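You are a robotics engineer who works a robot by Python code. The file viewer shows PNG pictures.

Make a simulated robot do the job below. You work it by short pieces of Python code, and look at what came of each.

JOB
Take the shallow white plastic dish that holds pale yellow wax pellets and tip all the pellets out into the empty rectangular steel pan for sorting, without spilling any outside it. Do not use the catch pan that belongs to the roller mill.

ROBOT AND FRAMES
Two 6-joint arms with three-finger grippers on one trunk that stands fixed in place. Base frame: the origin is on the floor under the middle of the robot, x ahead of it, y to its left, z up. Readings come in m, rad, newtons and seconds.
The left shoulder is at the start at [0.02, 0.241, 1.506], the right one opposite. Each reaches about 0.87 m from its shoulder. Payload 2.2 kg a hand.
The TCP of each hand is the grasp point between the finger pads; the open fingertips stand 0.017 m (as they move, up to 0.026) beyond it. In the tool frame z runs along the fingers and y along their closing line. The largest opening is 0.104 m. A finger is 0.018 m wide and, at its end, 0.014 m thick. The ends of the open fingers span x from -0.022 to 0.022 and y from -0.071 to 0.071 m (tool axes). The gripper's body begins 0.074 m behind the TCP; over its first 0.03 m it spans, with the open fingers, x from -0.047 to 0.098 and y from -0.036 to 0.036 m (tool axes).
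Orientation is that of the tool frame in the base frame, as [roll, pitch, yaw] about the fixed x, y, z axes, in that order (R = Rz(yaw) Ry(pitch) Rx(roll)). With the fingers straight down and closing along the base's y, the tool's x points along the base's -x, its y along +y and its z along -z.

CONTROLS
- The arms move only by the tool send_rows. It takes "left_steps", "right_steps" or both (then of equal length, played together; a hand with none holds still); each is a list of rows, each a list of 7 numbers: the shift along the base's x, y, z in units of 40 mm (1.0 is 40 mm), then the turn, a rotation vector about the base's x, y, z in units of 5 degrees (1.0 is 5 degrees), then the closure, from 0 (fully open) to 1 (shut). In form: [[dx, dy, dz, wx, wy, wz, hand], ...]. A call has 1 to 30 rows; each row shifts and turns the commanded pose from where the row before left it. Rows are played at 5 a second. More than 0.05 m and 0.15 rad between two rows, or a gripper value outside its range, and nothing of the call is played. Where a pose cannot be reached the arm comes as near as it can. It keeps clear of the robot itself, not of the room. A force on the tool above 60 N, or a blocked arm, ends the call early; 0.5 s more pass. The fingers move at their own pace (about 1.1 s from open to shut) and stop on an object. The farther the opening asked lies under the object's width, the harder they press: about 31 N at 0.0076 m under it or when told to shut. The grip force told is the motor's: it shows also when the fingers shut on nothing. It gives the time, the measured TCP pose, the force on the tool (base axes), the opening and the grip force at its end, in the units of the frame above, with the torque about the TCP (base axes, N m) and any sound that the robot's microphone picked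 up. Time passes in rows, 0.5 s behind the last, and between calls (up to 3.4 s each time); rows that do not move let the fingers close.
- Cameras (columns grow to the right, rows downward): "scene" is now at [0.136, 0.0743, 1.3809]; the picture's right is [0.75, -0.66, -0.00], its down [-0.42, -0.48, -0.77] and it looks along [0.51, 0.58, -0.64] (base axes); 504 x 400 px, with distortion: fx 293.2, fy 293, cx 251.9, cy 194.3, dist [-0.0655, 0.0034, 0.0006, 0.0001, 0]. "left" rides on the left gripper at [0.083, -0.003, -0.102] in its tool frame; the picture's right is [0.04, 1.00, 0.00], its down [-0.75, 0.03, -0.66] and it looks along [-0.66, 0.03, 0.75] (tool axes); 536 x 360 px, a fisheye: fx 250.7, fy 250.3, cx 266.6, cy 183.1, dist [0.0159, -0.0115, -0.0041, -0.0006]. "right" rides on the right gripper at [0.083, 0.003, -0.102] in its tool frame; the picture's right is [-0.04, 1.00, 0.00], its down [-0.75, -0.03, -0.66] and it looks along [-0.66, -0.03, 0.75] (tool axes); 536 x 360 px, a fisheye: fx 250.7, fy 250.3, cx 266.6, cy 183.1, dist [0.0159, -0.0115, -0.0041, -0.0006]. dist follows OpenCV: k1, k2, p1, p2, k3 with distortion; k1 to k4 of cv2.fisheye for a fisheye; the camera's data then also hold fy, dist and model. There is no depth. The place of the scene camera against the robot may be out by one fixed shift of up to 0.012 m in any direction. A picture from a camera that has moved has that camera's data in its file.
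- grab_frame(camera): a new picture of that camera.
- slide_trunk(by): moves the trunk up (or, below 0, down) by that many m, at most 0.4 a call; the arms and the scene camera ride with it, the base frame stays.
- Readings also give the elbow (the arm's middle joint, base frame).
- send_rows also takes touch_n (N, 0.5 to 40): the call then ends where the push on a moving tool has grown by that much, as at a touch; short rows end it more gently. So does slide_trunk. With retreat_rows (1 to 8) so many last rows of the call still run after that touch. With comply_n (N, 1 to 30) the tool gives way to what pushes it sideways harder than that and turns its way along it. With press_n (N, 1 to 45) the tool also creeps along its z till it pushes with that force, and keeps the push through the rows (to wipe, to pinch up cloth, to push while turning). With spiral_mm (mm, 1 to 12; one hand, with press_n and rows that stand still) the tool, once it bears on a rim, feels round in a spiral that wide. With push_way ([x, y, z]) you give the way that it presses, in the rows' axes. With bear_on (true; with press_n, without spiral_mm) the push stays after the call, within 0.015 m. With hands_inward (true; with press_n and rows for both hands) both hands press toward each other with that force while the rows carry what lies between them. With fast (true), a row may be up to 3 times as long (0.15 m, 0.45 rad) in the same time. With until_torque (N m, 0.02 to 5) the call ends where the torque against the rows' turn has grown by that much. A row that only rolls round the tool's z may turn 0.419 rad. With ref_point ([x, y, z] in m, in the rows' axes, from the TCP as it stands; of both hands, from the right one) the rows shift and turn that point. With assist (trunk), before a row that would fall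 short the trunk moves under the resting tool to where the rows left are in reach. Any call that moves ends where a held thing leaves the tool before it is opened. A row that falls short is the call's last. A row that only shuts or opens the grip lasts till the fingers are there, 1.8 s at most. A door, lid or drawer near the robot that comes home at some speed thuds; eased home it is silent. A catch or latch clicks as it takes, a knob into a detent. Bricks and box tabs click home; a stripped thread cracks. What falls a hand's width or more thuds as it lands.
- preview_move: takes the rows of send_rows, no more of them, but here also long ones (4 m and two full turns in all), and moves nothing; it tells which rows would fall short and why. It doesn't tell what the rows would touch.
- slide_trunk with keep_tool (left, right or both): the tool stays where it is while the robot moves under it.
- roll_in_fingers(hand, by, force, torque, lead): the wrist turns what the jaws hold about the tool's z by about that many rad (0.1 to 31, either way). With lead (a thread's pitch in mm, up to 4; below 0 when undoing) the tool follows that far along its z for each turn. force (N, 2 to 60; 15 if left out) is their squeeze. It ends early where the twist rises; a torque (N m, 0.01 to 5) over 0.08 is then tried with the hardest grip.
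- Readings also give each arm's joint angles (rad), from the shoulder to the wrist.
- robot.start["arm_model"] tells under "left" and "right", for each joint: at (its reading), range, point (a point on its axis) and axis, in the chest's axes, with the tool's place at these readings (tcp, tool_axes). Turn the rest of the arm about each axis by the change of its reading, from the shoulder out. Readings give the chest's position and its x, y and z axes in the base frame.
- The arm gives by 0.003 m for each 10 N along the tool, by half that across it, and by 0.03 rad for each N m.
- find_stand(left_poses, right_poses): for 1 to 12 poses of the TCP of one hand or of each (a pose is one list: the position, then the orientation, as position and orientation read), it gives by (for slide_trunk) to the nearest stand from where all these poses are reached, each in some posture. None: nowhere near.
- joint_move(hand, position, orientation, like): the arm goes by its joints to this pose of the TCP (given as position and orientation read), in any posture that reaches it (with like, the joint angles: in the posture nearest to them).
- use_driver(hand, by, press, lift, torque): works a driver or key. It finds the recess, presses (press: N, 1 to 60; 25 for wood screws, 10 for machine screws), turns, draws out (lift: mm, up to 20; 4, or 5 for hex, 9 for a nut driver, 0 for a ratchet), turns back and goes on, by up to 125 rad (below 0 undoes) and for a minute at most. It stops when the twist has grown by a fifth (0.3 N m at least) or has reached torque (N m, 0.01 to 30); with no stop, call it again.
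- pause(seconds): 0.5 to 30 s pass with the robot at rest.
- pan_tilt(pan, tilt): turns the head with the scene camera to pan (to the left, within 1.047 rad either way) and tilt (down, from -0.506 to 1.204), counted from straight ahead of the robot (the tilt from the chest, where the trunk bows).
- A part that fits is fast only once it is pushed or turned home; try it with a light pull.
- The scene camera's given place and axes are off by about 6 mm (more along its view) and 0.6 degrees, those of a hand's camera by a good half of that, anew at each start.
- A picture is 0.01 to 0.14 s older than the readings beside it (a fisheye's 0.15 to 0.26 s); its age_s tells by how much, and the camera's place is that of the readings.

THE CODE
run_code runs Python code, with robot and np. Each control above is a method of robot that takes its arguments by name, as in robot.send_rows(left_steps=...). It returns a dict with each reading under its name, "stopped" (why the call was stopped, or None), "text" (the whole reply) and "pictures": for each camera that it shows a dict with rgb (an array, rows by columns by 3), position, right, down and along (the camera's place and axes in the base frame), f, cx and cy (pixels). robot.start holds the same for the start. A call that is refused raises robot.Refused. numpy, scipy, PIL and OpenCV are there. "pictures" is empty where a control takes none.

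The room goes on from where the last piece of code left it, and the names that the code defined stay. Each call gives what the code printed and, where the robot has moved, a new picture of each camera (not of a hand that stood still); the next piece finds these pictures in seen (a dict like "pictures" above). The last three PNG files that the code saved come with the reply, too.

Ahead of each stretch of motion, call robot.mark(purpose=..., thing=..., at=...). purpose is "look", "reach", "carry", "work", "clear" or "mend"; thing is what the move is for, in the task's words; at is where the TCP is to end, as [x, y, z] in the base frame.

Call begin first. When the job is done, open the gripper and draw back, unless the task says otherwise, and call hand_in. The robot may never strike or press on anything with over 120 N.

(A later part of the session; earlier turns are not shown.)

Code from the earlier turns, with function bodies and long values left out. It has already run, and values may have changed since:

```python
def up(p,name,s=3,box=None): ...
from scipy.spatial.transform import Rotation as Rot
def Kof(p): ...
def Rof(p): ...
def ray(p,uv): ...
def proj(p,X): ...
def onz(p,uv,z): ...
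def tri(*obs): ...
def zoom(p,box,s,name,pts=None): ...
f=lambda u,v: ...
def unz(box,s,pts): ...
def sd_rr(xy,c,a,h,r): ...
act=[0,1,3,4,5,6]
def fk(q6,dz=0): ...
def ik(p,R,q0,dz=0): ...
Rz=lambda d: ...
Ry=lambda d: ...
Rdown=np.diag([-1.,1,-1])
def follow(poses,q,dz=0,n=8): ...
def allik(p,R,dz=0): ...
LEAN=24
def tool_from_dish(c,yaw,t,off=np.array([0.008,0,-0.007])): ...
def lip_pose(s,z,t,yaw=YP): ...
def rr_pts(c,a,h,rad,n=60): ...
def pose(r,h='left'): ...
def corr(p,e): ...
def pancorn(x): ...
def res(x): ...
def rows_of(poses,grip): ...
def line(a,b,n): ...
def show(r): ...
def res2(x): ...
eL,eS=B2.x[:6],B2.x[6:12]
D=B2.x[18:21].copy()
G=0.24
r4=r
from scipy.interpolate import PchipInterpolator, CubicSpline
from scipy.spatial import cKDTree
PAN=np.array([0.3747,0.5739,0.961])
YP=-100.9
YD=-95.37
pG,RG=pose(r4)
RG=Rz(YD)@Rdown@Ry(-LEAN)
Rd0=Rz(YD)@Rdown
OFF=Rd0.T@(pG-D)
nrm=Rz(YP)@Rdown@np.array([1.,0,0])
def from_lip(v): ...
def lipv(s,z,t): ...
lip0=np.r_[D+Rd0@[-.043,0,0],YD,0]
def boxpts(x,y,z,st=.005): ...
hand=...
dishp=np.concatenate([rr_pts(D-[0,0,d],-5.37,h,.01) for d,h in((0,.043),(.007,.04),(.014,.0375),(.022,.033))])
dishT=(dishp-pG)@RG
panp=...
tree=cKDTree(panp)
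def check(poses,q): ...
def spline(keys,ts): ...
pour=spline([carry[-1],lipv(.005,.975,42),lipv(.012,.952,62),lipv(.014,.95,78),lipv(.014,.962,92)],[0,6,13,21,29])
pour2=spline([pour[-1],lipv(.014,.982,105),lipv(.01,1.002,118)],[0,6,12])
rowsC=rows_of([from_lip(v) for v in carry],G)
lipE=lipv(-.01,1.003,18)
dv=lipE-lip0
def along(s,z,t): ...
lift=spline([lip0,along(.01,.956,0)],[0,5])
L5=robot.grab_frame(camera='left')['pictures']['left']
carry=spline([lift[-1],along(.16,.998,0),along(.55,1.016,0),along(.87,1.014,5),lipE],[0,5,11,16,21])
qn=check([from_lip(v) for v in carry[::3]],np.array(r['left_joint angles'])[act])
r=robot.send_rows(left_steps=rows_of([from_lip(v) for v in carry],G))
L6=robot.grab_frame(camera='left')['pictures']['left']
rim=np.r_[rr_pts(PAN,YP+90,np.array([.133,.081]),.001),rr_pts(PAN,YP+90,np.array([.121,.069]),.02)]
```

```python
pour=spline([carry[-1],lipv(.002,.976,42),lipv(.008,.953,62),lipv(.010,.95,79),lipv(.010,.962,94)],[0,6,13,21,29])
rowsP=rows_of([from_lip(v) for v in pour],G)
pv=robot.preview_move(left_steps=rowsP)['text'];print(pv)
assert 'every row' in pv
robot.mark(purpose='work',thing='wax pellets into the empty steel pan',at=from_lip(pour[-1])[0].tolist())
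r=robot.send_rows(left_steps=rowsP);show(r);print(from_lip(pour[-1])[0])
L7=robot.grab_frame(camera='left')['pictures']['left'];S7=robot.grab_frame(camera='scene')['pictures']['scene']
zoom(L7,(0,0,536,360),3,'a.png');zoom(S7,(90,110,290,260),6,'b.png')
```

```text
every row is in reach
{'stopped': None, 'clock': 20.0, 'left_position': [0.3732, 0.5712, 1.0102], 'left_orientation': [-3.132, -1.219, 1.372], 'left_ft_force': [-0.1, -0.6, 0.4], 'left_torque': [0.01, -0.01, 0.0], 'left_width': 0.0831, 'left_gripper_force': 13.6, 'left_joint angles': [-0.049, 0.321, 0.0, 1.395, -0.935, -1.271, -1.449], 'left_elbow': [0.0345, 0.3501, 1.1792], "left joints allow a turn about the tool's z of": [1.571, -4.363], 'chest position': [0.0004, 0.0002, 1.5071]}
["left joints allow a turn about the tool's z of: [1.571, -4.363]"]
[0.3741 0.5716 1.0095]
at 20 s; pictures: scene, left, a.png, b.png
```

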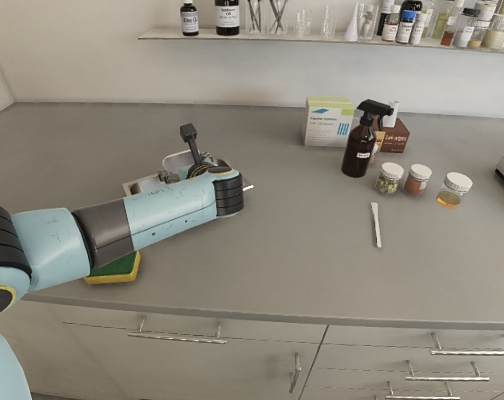

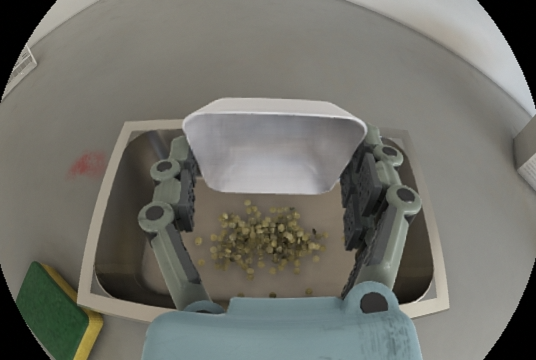

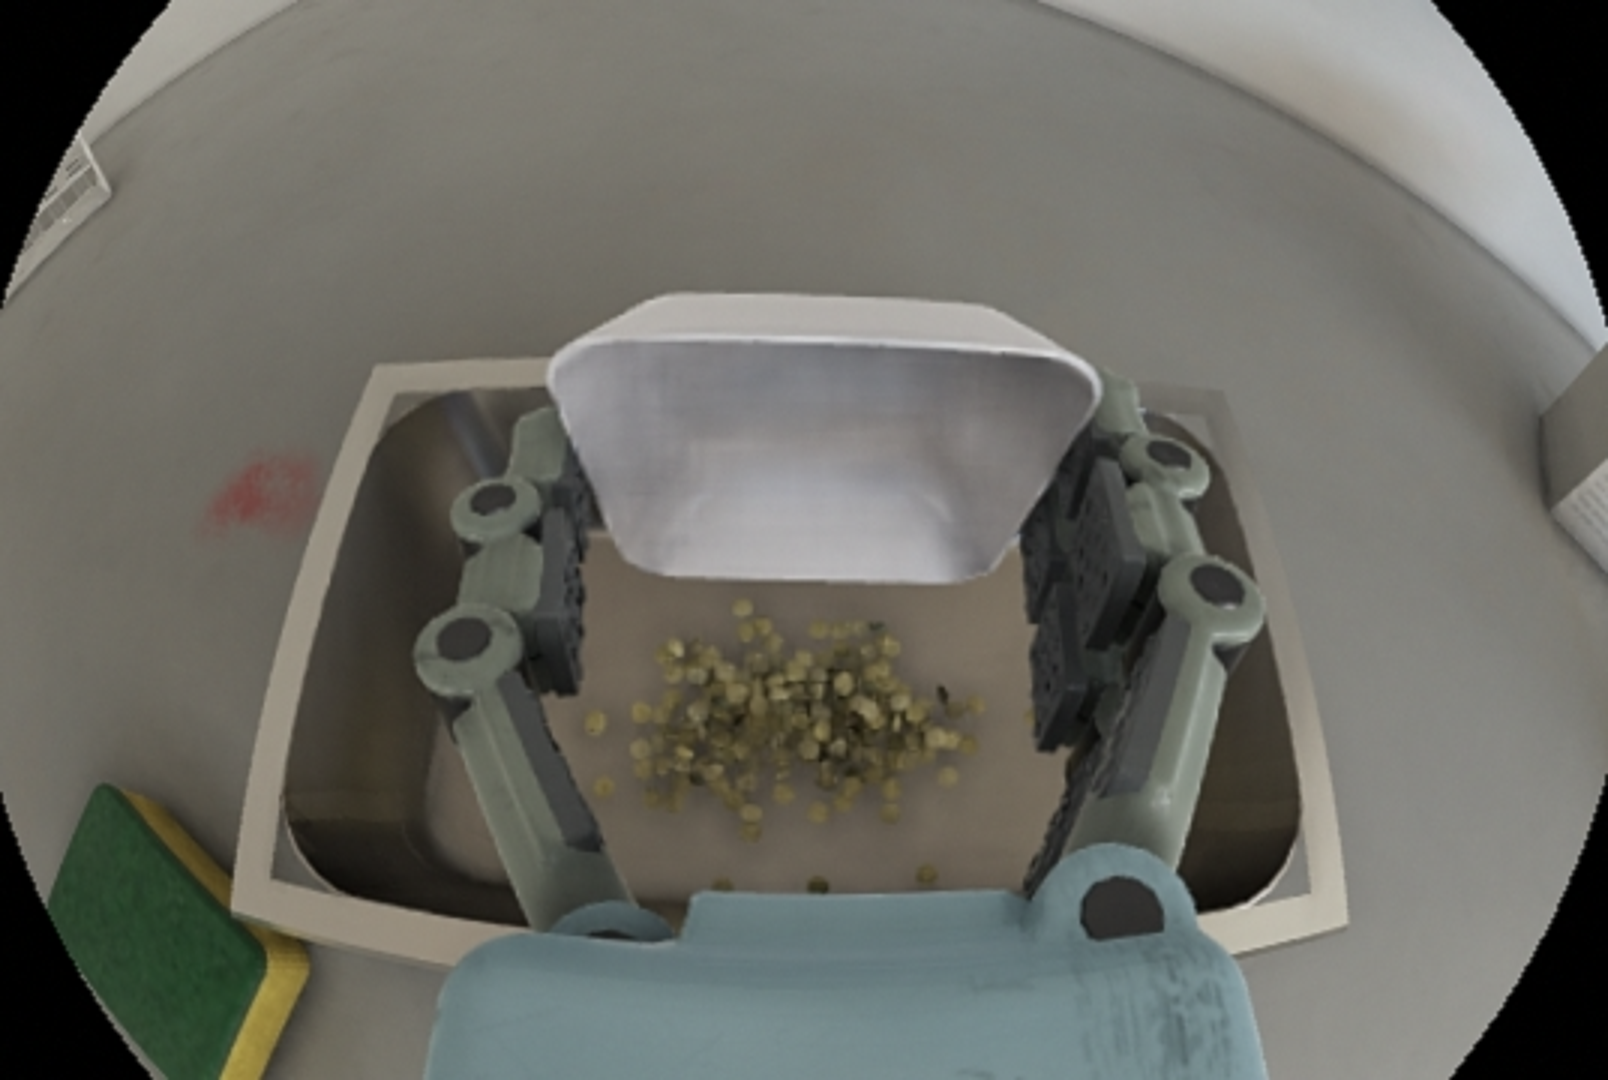

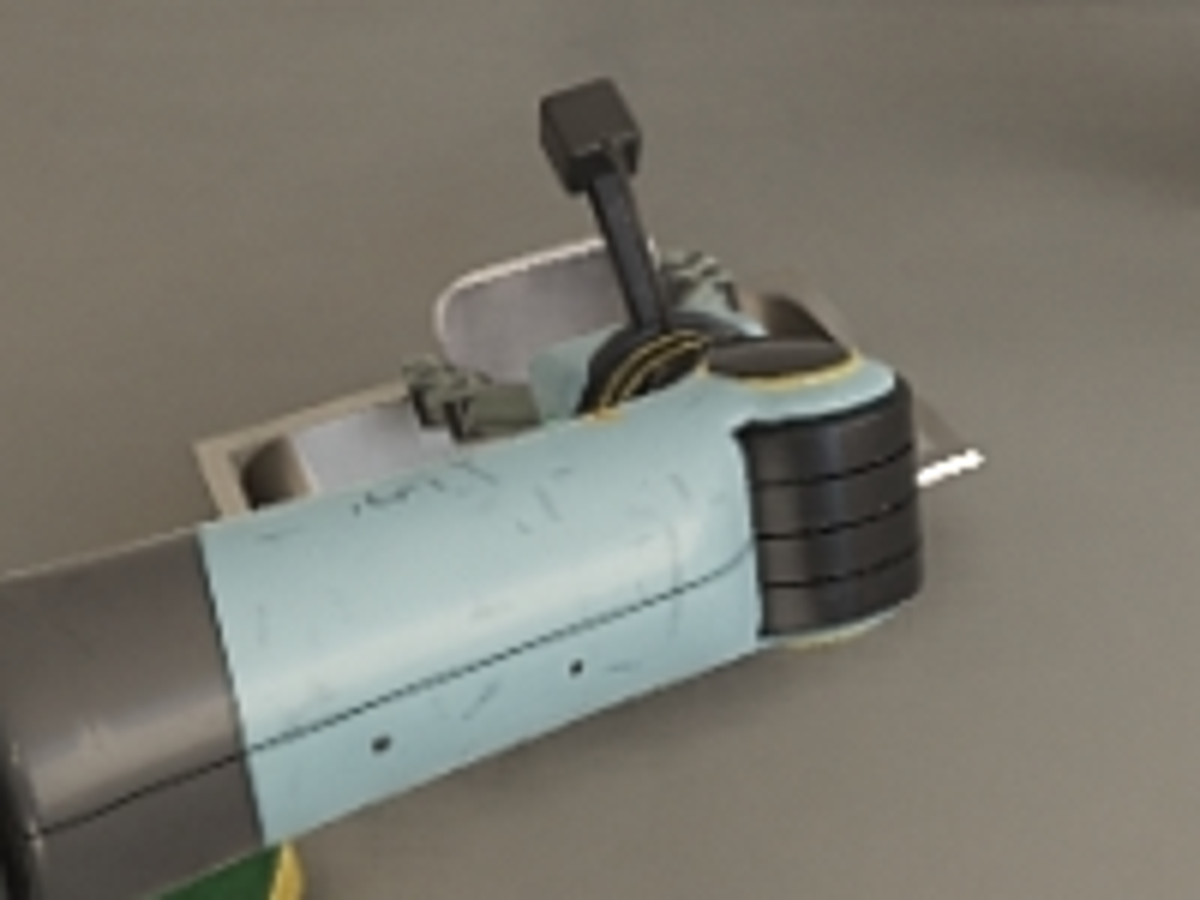

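```python
back=spline([pour[-1],lipv(-.015,.997,74),along(.76,1.012,45),along(.36,1.003,14),along(.06,.962,0),along(0,.930,0),along(0,lip0[2],0)],[0,5,10,16,22,26,30])
PB=[from_lip(v) for v in back]
qn=check(PB[::2],np.array(r['left_joint angles'])[act])
clr=min(min(tree.query(hand@R.T+p)[0].min(),tree.query(dishT@R.T+p)[0].min()) for p,R in PB)
rowsB=rows_of(PB,G);pv=robot.preview_move(left_steps=rowsB)['text'];print(clr,pv,np.abs(rowsB).max(0))
assert clr>.02 and 'every row' in pv
robot.mark(purpose='carry',thing='emptied white plastic dish',at=PB[-1][0].tolist())
r=robot.send_rows(left_steps=rowsB);show(r);print(PB[-1][0])
```

```text
[0.374 0.572 1.01 ] [-0.05  0.32  1.39 -0.94 -1.27 -1.44] 0.0 hand 0.030 dish 0.040 minz 0.962
[0.373 0.571 1.021] [-0.07  0.36  1.49 -0.8  -1.31 -1.53] 0.0 hand 0.049 dish 0.047 minz 0.972
[0.372 0.567 1.04 ] [-0.09  0.46  1.64 -0.51 -1.42 -1.64] 0.0 hand 0.073 dish 0.064 minz 0.991
[0.375 0.557 1.05 ] [-0.08  0.54  1.71 -0.24 -1.52 -1.69] 0.0 hand 0.076 dish 0.059 minz 1.001
[0.386 0.532 1.054] [-0.01  0.58  1.73  0.01 -1.62 -1.71] 0.0 hand 0.065 dish 0.049 minz 1.005
[0.4   0.498 1.053] [ 0.07  0.57  1.7   0.22 -1.7  -1.72] 0.0 hand 0.061 dish 0.043 minz 1.004
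[0.413 0.456 1.045] [ 0.14  0.54  1.64  0.37 -1.74 -1.72] 0.0 hand 0.064 dish 0.053 minz 0.998
[0.426 0.407 1.034] [ 0.2   0.47  1.56  0.5  -1.77 -1.71] 0.0 hand 0.069 dish 0.065 minz 0.991
[0.438 0.359 1.023] [ 0.24  0.4   1.49  0.57 -1.76 -1.7 ] 0.0 hand 0.103 dish 0.091 minz 0.984
[0.449 0.315 1.009] [ 0.28  0.32  1.41  0.6  -1.74 -1.7 ] 0.0 hand 0.104 dish 0.126 minz 0.973
[0.459 0.274 0.989] [ 0.31  0.25  1.31  0.61 -1.68 -1.71] 0.0 hand 0.099 dish 0.161 minz 0.957
[0.466 0.246 0.971] [ 0.33  0.19  1.22  0.59 -1.63 -1.72] 0.0 hand 0.109 dish 0.187 minz 0.940
[0.469 0.23  0.953] [ 0.35  0.15  1.15  0.55 -1.57 -1.74] 0.0 hand 0.116 dish 0.203 minz 0.922
[0.471 0.223 0.939] [ 0.36  0.13  1.09  0.54 -1.53 -1.76] 0.0 hand 0.117 dish 0.212 minz 0.908
[0.471 0.223 0.933] [ 0.36  0.13  1.07  0.54 -1.51 -1.77] 0.0 hand 0.114 dish 0.213 minz 0.902
[0.471 0.223 0.93 ] [ 0.37  0.13  1.05  0.54 -1.5  -1.77] 0.0 hand 0.113 dish 0.213 minz 0.899
0.030493408307945537 every row is in reach [0.1739 0.6329 0.2519 1.2065 0.2219 0.0789 0.24  ]
{'stopped': None, 'clock': 26.1, 'left_position': [0.4715, 0.2235, 0.9317], 'left_orientation': [3.141, 0.414, 1.475], 'left_ft_force': [-0.4, -0.3, -1.3], 'left_torque': [0.0, 0.01, -0.01], 'left_width': 0.0831, 'left_gripper_force': 13.0, 'left_joint angles': [0.37, 0.129, 0.0, 1.054, 0.532, -1.506, -1.775], 'left_elbow': [0.171, 0.2862, 1.1997], "left joints allow a turn about the tool's z of": [1.222, -4.712], 'chest position': [0.0004, 0.0002, 1.5071]}
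["left joints allow a turn about the tool's z of: [1.222, -4.712]"]
[0.4711 0.2229 0.9301]
at 26 s; pictures: scene, left
```

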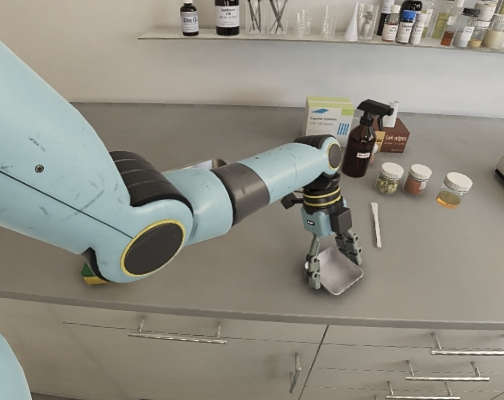

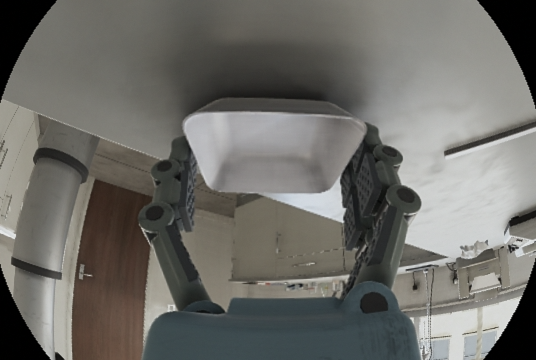

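```python
p,R=pose(r);p=p-[0,0,.0018];pe=p-0.16*RG[:,2]
rows=[[0,0,-.045,0,0,0,G],[0,0,0,0,0,0,G],[0,0,0,0,0,0,0.1],[0,0,0,0,0,0,0]]+rows_of(line((p,RG),(pe,RG),10),0)
pv=robot.preview_move(left_steps=rows)['text'];print(pv,ik(pe,RG,np.array(r['left_joint angles'])[act]));assert 'every row' in pv
robot.mark(purpose='clear',thing='emptied white plastic dish',at=pe.tolist())
r=robot.send_rows(left_steps=rows);show(r)
S8=robot.grab_frame(camera='scene')['pictures']['scene'];L8=robot.grab_frame(camera='left')['pictures']['left']
up(S8,'a.png');up(L8,'b.png')
```

```text
every row is in reach (array([ 0.3898,  0.3233,  1.4304,  0.7427, -1.8617, -1.5913]), np.float64(9.458260249229637e-13))
{'stopped': None, 'clock': 29.6, 'left_position': [0.4775, 0.2896, 1.0758], 'left_orientation': [3.141, 0.414, 1.475], 'left_ft_force': [-0.2, 0.3, 0.0], 'left_torque': [-0.01, 0.01, 0.01], 'left_width': 0.1041, 'left_gripper_force': 0.1, 'left_joint angles': [0.393, 0.323, 0.0, 1.429, 0.738, -1.864, -1.595], 'left_elbow': [0.1723, 0.3521, 1.2168], "left joints allow a turn about the tool's z of": [1.396, -4.538], 'chest position': [0.0004, 0.0003, 1.5071]}
["left joints allow a turn about the tool's z of: [1.396, -4.538]"]
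at 30 s; pictures: scene, left, a.png, b.png
```

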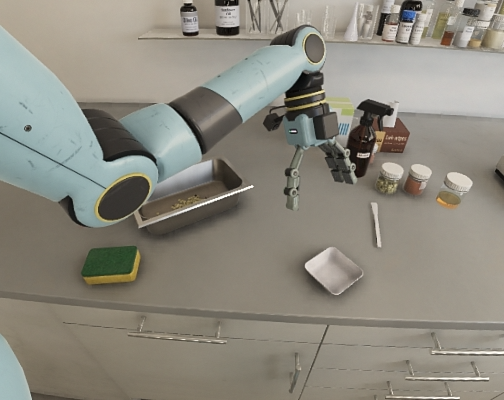

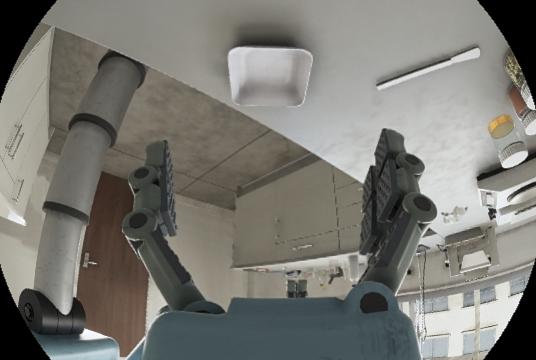

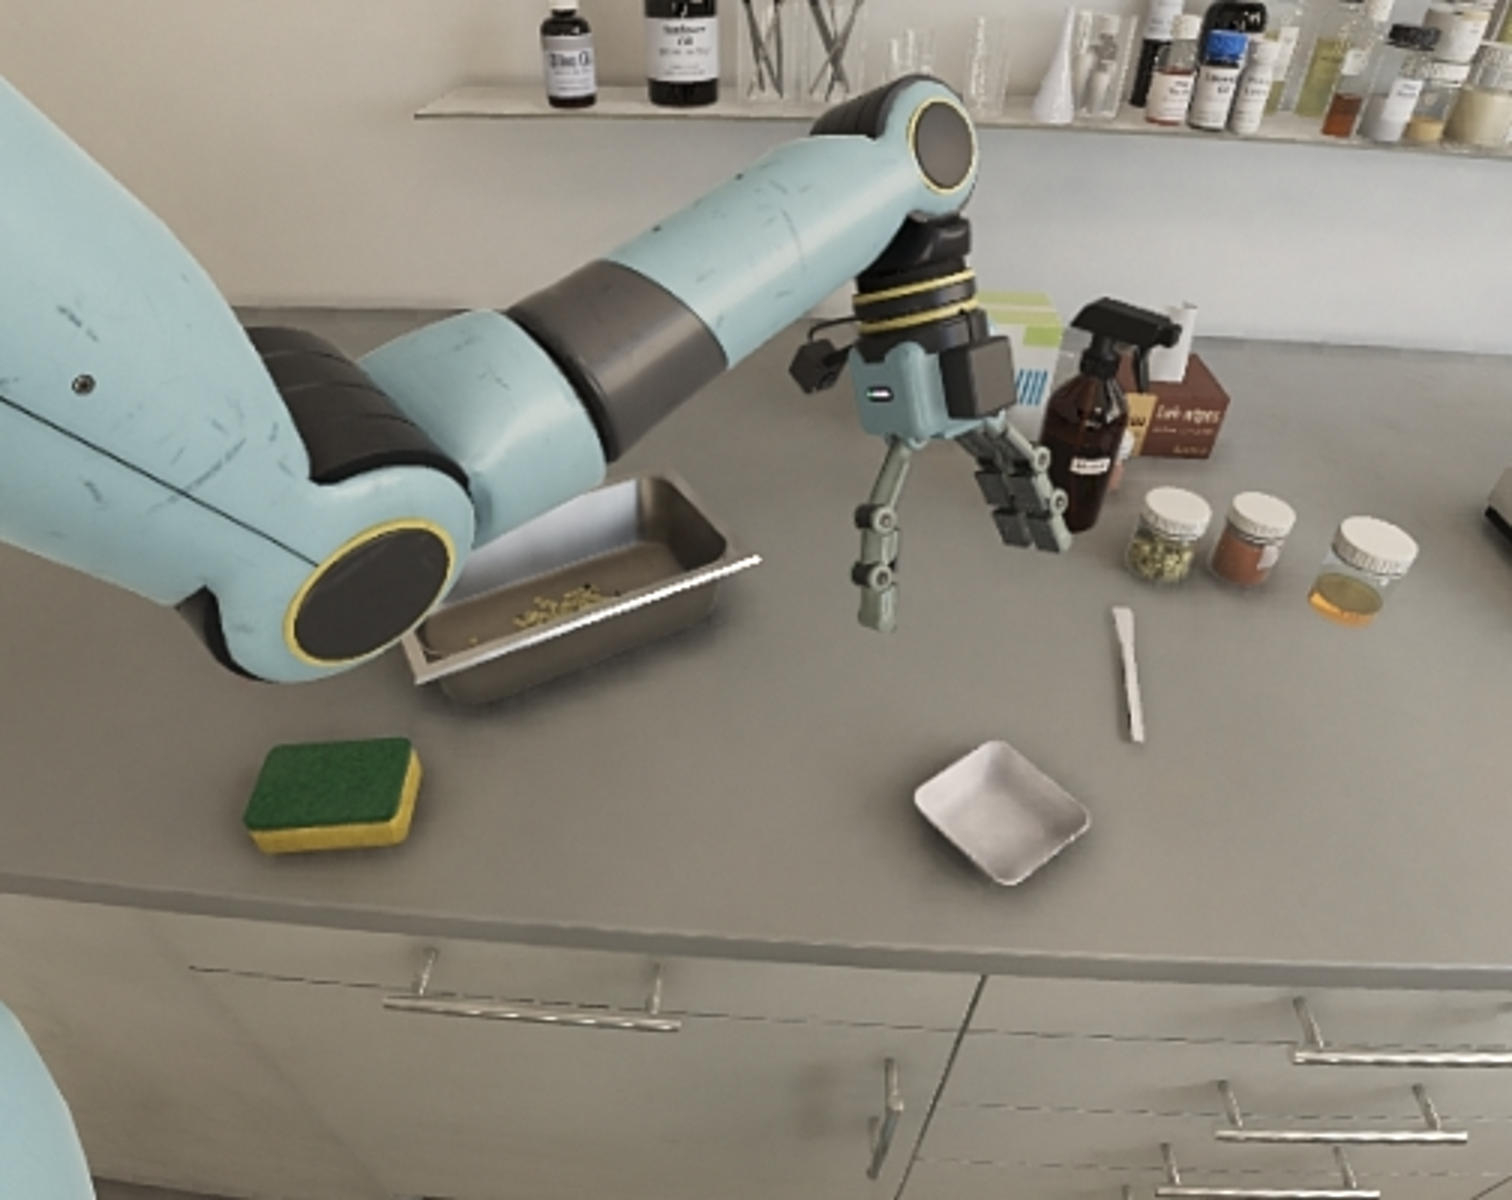

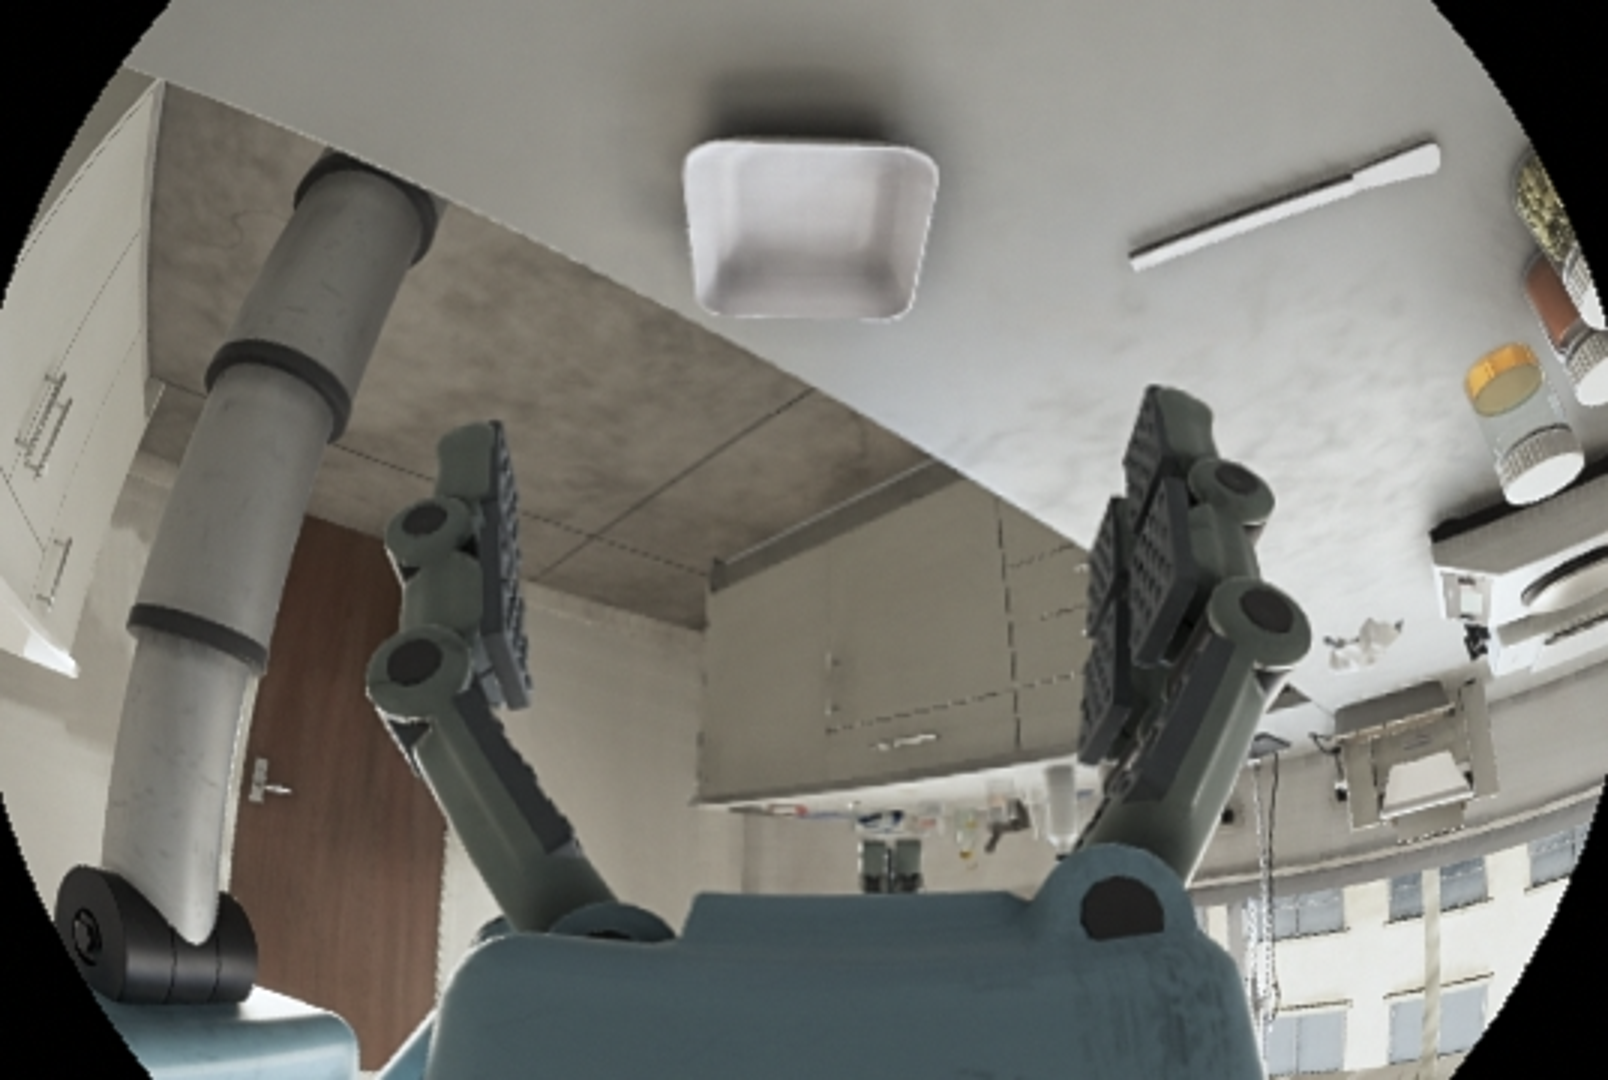

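Request:
hand_in()

```text
Handed in.
```

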